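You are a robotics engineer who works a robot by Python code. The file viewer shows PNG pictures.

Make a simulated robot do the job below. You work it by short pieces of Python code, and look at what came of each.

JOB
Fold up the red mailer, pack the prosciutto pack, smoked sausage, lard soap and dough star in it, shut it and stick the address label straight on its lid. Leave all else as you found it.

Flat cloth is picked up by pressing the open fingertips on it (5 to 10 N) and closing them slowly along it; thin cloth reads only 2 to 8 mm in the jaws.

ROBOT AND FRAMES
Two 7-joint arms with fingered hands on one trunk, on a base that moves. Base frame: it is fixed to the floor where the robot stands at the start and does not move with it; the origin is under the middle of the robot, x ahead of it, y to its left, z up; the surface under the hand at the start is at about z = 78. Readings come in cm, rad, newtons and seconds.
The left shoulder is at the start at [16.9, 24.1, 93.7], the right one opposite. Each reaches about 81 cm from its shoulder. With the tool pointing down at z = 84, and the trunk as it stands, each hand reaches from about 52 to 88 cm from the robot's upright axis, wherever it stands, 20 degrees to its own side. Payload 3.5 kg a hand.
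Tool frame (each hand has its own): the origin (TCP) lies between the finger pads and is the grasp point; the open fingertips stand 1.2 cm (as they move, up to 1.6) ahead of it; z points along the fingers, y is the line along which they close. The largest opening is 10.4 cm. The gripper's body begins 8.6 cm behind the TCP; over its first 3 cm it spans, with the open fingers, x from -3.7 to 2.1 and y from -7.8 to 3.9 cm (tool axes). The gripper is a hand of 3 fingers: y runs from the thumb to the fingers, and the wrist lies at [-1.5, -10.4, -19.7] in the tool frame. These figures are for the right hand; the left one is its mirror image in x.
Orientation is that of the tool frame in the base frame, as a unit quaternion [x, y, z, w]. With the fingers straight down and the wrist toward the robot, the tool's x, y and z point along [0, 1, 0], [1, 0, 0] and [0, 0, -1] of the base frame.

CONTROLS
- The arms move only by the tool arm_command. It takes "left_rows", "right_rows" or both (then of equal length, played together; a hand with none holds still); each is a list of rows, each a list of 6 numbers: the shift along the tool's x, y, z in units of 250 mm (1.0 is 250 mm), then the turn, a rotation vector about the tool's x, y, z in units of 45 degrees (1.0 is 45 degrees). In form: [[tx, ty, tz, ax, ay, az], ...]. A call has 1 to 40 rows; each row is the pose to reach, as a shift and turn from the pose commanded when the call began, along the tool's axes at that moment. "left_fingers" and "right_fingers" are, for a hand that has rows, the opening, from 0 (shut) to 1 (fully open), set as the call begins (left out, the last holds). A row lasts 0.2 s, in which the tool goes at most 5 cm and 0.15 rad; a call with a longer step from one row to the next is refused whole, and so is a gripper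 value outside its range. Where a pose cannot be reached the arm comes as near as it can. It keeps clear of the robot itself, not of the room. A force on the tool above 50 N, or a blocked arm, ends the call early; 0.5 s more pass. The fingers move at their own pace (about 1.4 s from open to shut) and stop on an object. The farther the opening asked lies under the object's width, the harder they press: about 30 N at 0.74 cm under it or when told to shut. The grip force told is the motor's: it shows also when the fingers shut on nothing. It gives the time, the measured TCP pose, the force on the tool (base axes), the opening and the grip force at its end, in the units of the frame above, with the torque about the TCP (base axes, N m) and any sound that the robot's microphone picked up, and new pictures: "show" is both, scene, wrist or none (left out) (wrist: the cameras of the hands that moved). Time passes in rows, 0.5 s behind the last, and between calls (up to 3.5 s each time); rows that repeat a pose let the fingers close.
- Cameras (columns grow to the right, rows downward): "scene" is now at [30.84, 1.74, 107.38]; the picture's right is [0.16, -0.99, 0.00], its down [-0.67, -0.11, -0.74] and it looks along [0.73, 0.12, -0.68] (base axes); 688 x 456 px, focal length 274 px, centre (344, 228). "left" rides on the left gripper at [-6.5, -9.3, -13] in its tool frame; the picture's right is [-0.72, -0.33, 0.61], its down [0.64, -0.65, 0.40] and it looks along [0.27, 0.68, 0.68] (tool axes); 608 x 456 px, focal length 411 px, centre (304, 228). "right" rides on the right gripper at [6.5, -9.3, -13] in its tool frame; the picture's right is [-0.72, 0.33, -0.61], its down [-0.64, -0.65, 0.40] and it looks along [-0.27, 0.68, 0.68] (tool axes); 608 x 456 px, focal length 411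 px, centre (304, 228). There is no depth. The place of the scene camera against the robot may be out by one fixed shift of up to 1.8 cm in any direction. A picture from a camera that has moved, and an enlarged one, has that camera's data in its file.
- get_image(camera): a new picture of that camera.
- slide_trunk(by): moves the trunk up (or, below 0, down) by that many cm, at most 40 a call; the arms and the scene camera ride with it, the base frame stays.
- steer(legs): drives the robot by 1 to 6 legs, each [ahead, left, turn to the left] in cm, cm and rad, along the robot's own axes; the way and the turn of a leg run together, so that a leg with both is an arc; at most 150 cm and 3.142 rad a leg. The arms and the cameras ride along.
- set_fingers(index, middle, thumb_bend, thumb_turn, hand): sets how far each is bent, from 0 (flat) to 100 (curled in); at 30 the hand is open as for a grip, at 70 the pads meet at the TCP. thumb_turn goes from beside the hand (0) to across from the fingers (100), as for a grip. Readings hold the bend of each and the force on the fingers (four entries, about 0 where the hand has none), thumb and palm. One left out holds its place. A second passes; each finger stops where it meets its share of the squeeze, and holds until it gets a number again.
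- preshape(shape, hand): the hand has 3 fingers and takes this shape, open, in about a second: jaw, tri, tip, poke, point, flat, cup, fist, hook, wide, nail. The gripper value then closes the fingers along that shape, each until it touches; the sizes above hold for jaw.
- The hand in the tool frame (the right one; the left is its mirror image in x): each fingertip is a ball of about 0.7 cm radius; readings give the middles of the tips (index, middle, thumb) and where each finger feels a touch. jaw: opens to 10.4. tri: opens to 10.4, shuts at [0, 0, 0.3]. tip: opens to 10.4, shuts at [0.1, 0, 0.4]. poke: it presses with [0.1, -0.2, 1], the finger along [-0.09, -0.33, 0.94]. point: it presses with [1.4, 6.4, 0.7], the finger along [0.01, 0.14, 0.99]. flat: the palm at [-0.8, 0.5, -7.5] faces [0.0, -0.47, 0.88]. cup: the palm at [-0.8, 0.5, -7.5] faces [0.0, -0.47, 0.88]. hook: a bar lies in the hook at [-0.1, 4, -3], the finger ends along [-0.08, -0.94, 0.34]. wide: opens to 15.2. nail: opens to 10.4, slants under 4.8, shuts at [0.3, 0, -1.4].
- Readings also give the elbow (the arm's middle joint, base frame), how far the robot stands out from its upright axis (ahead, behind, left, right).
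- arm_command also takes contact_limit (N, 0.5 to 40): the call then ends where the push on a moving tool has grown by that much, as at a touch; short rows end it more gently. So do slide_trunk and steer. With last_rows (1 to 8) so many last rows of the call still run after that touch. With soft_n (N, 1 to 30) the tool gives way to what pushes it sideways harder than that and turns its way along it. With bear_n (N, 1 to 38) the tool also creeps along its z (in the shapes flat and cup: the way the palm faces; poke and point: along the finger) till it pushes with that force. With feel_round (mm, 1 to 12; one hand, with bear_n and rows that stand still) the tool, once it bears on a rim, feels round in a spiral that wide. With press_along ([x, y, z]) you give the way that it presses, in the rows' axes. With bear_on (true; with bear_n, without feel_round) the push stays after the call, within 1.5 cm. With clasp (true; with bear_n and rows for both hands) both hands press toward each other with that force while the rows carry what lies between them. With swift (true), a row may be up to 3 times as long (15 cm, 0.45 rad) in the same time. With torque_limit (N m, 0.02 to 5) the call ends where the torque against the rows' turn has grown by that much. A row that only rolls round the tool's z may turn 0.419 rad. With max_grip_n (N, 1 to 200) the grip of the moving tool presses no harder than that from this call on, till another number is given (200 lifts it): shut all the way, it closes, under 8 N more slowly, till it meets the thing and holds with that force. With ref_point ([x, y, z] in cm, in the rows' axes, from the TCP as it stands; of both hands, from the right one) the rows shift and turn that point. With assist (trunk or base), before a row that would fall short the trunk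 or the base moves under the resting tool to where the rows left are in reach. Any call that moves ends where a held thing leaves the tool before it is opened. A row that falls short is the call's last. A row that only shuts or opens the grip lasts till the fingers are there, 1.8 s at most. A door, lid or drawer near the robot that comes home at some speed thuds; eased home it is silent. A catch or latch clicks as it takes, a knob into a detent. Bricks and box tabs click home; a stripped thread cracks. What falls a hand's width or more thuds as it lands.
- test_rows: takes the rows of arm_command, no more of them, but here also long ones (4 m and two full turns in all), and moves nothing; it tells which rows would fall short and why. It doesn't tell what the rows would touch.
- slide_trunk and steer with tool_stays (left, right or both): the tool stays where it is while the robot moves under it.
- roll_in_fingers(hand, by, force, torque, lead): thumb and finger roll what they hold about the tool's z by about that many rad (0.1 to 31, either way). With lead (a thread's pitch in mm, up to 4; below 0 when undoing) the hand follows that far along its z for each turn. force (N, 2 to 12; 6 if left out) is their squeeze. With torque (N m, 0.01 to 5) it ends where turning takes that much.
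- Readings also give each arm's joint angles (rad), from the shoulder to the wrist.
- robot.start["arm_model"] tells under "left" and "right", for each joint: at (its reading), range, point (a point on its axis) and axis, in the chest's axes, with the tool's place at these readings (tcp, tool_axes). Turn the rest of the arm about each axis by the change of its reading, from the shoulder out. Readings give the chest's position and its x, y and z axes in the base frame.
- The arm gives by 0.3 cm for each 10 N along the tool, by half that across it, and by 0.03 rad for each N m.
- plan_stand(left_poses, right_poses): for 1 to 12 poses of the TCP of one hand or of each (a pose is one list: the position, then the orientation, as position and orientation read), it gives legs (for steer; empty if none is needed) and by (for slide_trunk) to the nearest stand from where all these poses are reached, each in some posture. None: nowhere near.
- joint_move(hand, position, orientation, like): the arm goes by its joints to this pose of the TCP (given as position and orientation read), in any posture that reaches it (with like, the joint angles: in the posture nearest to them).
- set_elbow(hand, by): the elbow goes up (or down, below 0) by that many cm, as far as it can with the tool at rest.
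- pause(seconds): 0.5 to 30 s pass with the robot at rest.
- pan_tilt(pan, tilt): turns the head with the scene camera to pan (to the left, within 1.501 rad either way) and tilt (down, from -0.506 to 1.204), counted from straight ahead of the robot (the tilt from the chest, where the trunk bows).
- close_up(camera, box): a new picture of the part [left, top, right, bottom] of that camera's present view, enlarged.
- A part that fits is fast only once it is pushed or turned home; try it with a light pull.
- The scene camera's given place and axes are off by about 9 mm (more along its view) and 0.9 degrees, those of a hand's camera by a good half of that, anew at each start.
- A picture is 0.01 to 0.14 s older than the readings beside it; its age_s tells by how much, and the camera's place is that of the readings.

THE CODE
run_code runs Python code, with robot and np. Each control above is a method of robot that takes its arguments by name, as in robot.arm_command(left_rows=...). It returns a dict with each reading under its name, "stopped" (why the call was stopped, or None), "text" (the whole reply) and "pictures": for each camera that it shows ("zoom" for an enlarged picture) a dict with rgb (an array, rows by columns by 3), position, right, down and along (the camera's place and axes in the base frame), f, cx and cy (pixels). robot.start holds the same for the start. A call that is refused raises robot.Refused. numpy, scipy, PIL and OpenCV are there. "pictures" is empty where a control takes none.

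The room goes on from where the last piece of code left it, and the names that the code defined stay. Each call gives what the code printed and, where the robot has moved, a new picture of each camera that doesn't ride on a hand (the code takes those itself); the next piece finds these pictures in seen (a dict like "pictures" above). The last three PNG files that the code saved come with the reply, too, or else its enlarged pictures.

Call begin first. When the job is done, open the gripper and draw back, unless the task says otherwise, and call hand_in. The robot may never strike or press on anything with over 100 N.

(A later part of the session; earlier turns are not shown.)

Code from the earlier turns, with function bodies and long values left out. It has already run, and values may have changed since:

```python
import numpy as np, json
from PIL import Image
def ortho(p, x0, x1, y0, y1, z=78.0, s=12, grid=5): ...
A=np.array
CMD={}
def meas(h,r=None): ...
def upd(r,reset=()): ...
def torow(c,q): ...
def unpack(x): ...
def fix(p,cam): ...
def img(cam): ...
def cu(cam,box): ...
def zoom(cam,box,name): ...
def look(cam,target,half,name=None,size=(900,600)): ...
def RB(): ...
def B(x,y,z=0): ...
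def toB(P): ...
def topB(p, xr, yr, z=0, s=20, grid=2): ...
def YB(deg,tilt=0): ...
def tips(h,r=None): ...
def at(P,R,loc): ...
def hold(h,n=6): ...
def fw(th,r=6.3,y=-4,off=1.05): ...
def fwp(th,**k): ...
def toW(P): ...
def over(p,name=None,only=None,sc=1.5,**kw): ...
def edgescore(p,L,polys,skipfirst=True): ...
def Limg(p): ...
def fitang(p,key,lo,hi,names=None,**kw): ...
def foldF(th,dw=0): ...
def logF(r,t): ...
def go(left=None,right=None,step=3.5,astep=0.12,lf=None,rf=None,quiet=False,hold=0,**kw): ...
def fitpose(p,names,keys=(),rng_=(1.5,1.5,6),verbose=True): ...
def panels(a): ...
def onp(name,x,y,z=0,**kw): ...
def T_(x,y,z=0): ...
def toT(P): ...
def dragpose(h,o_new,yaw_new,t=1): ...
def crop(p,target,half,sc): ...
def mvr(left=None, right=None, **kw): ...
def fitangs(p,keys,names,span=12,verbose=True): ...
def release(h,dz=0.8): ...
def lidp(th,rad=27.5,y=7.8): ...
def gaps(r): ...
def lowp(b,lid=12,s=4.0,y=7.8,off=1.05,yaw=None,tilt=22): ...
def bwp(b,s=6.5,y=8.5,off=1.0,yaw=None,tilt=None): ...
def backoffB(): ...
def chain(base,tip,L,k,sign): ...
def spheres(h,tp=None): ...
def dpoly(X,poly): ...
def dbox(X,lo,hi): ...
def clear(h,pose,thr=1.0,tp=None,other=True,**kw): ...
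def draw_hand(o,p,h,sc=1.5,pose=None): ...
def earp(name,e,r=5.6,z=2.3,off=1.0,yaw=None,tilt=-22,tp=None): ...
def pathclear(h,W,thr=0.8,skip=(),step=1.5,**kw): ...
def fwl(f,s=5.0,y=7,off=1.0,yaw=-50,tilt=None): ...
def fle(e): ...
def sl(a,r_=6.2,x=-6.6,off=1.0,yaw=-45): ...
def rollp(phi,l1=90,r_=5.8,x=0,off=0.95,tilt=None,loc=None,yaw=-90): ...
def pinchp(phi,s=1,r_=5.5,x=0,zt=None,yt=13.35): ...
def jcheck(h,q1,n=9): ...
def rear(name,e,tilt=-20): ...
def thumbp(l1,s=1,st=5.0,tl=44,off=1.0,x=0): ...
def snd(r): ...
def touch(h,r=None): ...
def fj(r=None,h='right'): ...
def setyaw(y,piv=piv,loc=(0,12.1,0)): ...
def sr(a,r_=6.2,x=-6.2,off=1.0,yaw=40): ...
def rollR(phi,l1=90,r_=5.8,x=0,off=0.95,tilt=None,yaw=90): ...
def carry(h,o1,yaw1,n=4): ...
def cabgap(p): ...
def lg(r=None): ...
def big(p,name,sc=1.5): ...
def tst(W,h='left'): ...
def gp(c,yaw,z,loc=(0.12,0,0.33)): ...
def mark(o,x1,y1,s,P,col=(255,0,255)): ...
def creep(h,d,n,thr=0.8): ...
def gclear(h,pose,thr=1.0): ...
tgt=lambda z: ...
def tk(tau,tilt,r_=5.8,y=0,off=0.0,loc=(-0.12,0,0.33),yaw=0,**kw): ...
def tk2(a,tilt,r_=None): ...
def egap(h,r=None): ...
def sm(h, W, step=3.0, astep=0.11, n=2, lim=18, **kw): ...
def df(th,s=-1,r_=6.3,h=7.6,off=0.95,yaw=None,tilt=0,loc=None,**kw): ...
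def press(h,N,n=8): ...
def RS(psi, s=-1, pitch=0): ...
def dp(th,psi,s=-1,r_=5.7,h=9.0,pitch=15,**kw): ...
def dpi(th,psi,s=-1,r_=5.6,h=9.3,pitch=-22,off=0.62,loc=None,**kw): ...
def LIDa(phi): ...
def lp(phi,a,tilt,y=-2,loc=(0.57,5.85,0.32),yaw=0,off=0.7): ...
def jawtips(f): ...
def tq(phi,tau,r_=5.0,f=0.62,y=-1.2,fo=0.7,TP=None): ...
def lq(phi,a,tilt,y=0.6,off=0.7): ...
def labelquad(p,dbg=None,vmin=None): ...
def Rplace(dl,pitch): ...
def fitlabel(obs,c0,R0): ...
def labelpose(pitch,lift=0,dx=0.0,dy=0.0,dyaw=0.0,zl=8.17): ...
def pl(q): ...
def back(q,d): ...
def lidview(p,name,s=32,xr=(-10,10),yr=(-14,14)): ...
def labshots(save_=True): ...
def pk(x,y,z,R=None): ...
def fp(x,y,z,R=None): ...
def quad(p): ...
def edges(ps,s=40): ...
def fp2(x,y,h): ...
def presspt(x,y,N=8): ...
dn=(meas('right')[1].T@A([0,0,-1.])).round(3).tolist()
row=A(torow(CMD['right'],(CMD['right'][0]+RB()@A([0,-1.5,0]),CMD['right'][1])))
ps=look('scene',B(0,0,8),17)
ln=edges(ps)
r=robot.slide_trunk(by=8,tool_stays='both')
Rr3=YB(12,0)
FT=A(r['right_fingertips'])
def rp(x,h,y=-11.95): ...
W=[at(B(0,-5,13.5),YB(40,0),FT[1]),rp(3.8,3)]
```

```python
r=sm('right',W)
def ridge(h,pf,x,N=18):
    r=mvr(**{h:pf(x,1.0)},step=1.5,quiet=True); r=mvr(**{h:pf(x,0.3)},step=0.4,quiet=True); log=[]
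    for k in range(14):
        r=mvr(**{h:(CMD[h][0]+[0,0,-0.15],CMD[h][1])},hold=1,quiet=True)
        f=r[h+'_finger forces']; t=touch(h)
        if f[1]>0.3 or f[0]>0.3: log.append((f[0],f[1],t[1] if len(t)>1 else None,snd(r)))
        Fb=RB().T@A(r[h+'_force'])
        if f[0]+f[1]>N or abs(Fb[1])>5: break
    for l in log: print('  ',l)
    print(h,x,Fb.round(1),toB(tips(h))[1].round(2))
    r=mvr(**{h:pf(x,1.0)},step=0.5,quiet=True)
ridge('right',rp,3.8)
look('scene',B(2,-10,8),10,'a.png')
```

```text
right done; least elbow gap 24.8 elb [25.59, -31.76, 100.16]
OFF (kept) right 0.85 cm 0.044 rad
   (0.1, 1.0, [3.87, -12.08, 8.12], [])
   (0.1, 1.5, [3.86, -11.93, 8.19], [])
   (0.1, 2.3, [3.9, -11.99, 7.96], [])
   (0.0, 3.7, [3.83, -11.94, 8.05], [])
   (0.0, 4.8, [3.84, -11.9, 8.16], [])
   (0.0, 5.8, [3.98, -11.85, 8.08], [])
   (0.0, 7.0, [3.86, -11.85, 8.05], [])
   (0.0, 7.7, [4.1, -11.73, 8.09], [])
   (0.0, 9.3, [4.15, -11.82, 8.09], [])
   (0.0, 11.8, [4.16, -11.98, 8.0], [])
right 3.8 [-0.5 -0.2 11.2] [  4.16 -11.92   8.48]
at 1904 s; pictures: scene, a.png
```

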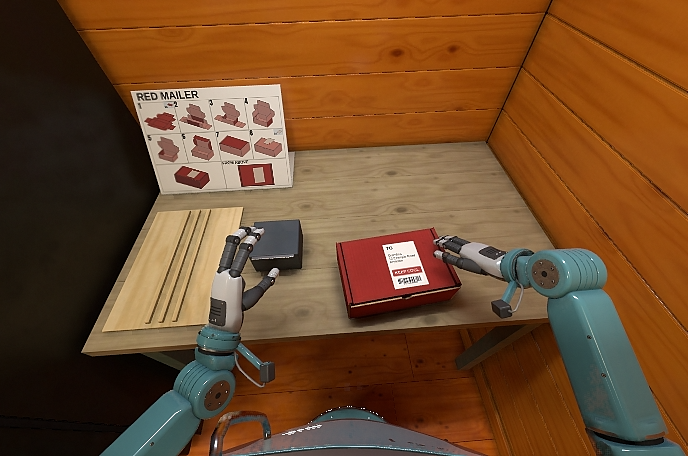

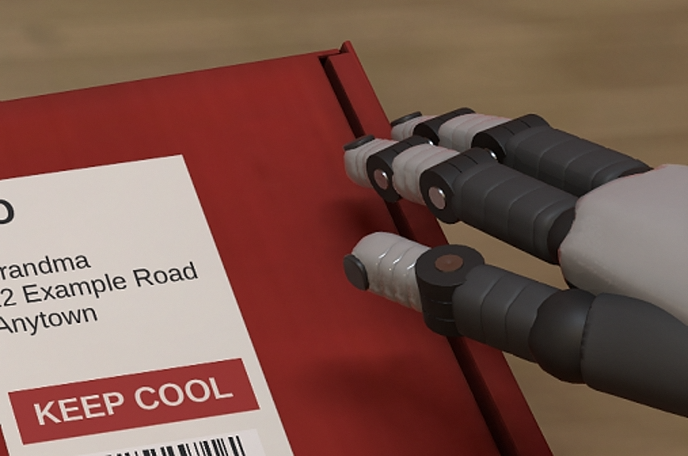

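```python
ridge('right',rp,-3.8)
Rr4=YB(35,0)
def rpl(x,h,y=11.9): return at(B(x,y,8.2+0.7+h),Rr4,FT[1])
W=[rp(-3.8,3),rpl(-3.8,3)]; print(pathclear('right',W+[rpl(-3.8,1)],thr=2.5)); 
r=sm('right',W)
ridge('right',rpl,-3.8); ridge('right',rpl,3.8)
look('scene',B(0,4,8),14,'a.png')
```

```text
OFF (kept) right 0.88 cm 0.050 rad
   (0.0, 0.7, [-3.57, -11.83, 7.95], [])
   (0.1, 1.5, [-3.85, -11.95, 8.14], [])
   (0.1, 5.0, [-3.88, -11.89, 8.02], [])
   (0.1, 4.1, [-3.85, -11.82, 8.04], [])
   (0.1, 4.0, [-3.48, -11.8, 8.04], [])
   (0.0, 6.0, [-3.72, -11.84, 8.13], [])
   (0.0, 6.7, [-3.67, -11.77, 8.24], [])
   (0.1, 7.9, [-3.63, -11.9, 8.03], [])
   (0.0, 9.9, [-3.57, -11.8, 8.02], [])
   (0.0, 11.7, [-3.52, -11.76, 8.09], [])
right -3.8 [ 0.4 -0.6 11.4] [ -3.42 -11.71   8.55]
{'LID': 'middle3 1.1', 'FR': 'middle3 1.9', 'R1': 'middle3 1.6', 'R3': 'middle3 1.6', 'DR': 'middle3 2.1', 'FL': 'middle3 1.0', 'L1': 'middle3 0.7', 'L3': 'middle3 0.6', 'DL': 'middle3 1.0'}
right done; least elbow gap 31.3 elb [22.82, -30.22, 99.65]
OFF (kept) right 0.85 cm 0.048 rad
   (0.0, 0.9, [-3.79, 11.92, 8.14], [])
   (0.0, 2.0, [-3.75, 12.09, 7.99], [])
   (0.1, 3.5, [-3.79, 12.04, 8.11], [])
   (0.0, 4.5, [-3.68, 12.08, 8.02], [])
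   (0.0, 6.3, [-3.61, 12.01, 8.03], [])
   (0.0, 7.2, [-3.62, 12.14, 8.12], [])
   (0.1, 7.8, [-3.63, 12.1, 8.26], [])
   (0.0, 10.0, [-3.67, 11.94, 8.02], [])
   (0.0, 10.9, [-3.52, 12.07, 8.18], [])
   (0.0, 11.7, [-3.6, 12.01, 7.89], [])
right -3.8 [-3.2 -2.  11.2] [-3.62 11.98  8.29]
OFF (kept) right 0.86 cm 0.047 rad
   (0.1, 0.7, [3.94, 11.9, 8.07], [])
   (0.0, 2.3, [3.97, 11.84, 8.05], [])
   (0.1, 1.1, [4.14, 12.14, 7.98], [])
   (0.1, 3.1, [3.96, 11.99, 7.97], [])
   (0.1, 5.3, [4.04, 12.11, 8.02], [])
   (0.0, 5.8, [4.08, 11.96, 8.0], [])
   (0.0, 7.5, [4.03, 12.12, 8.04], [])
   (0.1, 8.6, [4.06, 11.88, 8.02], [])
   (0.0, 9.9, [4.14, 12.03, 8.06], [])
   (0.0, 10.8, [4.06, 12.16, 8.08], [])
right 3.8 [-1.5  0.1  8.9] [ 3.94 12.17  8.54]
at 1949 s; pictures: scene, a.png
```

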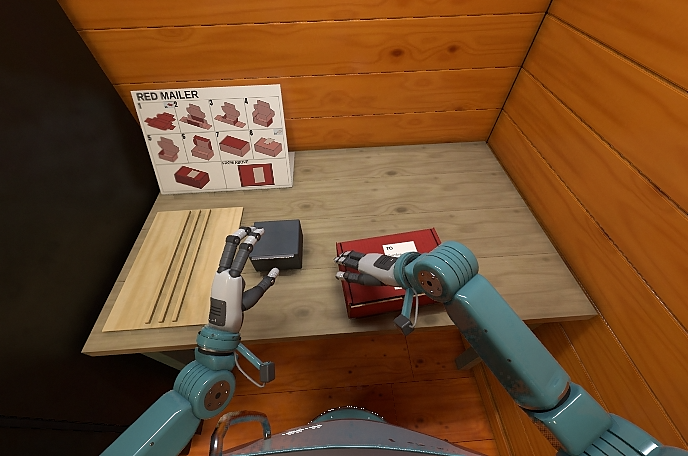

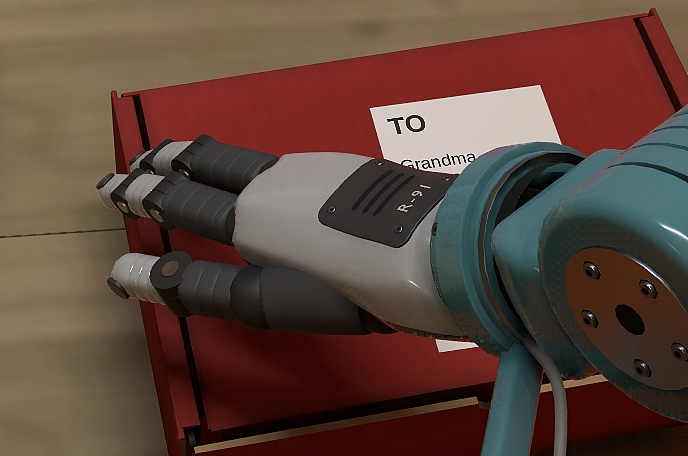

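```python
r=mvr(right=(CMD['right'][0]+[0,0,8],CMD['right'][1]),step=2,quiet=True)
r=sm('right',[(B(-5,-10,20),YB(15,10)),(B(-7,-19,21),YB(5,20))])
r=robot.preshape(shape='jaw',hand='right'); upd(r)
r=mvr(left=(A([57,22,102.]),CMD['left'][1]),right=CMD['right'],lf=1.0,rf=1.0,hold=3,step=2); print(egap('left'),egap('right'))
r=robot.pause(seconds=20); upd(r); print(snd(r))
ps=look('scene',B(0,0,8),17,'a.png'); a=lidview(ps,None); ln=edges(ps)
print('label left',ln(1,'v',-1.7,(-5,5.5)),'right',ln(1,'v',5.95,(-5,5.5),sign=-1),'far',ln(1,'h',-5.5,(-1.2,5.4)),'front',ln(1,'h',5.9,(-1.4,5.4),sign=-1),'lid front',ln(0,'h',7.35,(-10,10),w=0.3,sign=-1),'lid back',ln(1,'h',-8.2,(-10,10),sign=-1))
p0_=robot.start['pictures']['scene']; 
try: p0_=fix(dict(p0_),'scene')
except Exception as e: print(e)
p1_=img('scene')
Image.fromarray(np.vstack([ortho(p0_,45,110,-45,65,z=79,s=7),ortho(p1_,45,110,-45,65,z=79,s=7)])).save('b.png')
Image.fromarray(p0_['rgb']).save('c.png')
```

```text
right done; least elbow gap 23.4 elb [21.6, -40.11, 103.28]
L p=[ 56.91  22.   102.08] F=[ 0.   0.2 -1. ] w=10.23 ff=[0. 0. 0. 0. 0. 0.] elb=[ 12.44  38.22 105.25]
R p=[ 62.   -29.63  99.37] F=[0.2 0.  0.6] w=10.32 ff=[0.  0.  0.1 0.  0.  0. ] elb=[ 21.6  -40.11 103.28]
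left joints allow a turn about the tool's z of: [2.269, -0.873]
right joints allow a turn about the tool's z of: [0.873, -3.84]
stops so far: 3
17.670322572374403 23.36203777361482
[]
label left (-1.68, -1.67) right (5.93, -1.69) far (-5.35, -1.7) front (6.05, -1.67) lid front (7.46, -0.36) lid back (-8.12, -0.37)
at 1977 s; pictures: scene, a.png, b.png, c.png
```

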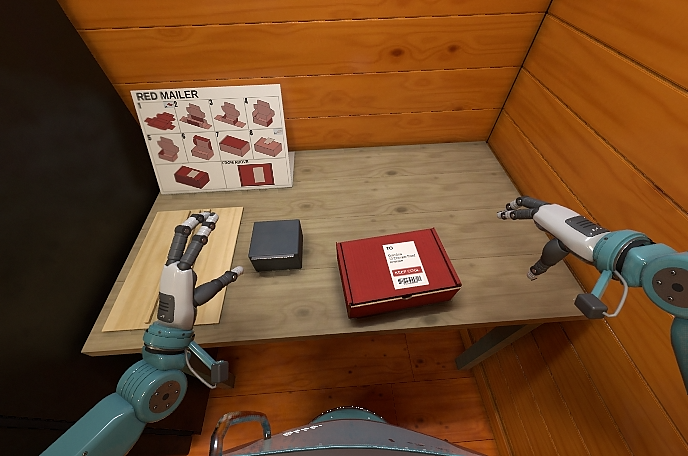

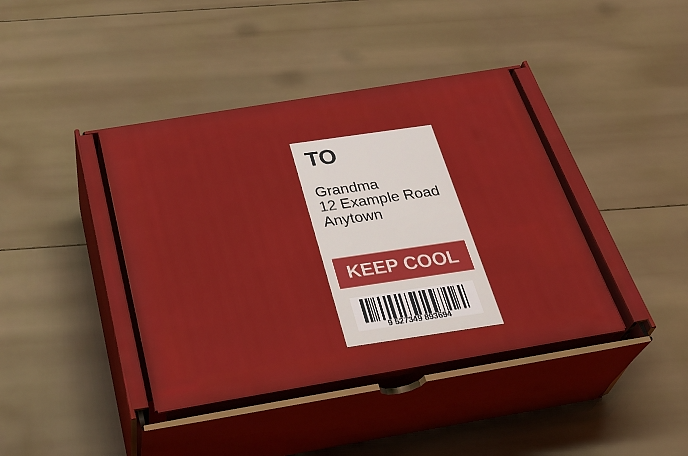

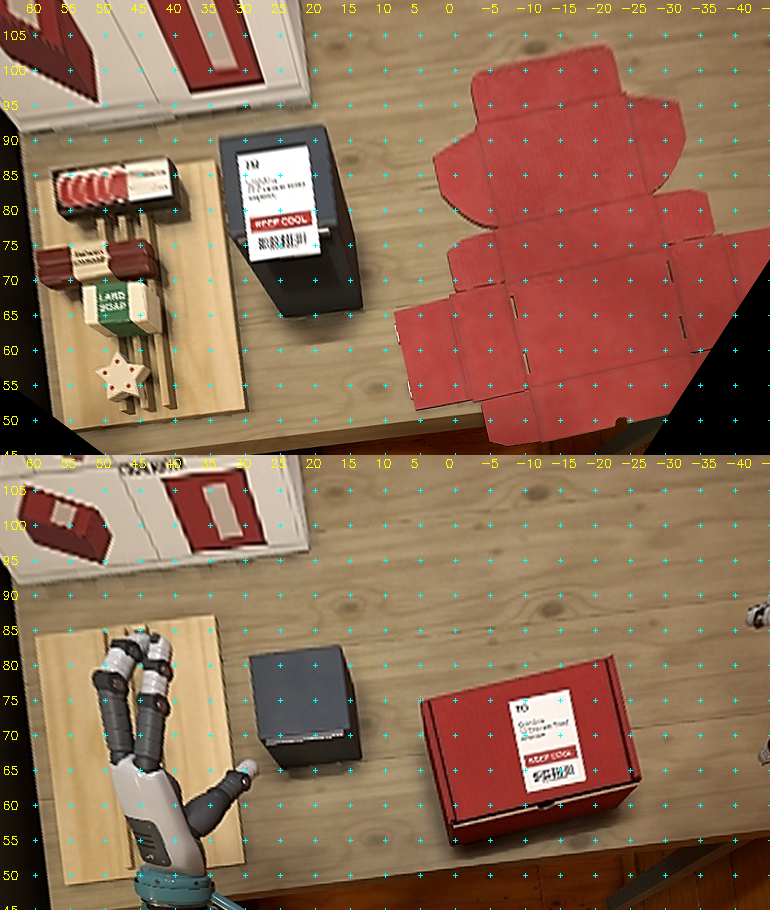

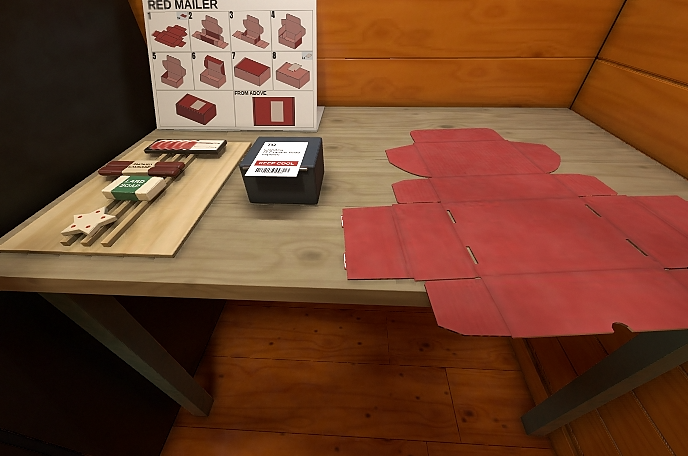

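Request:
hand_in()

```text
Handed in.
```

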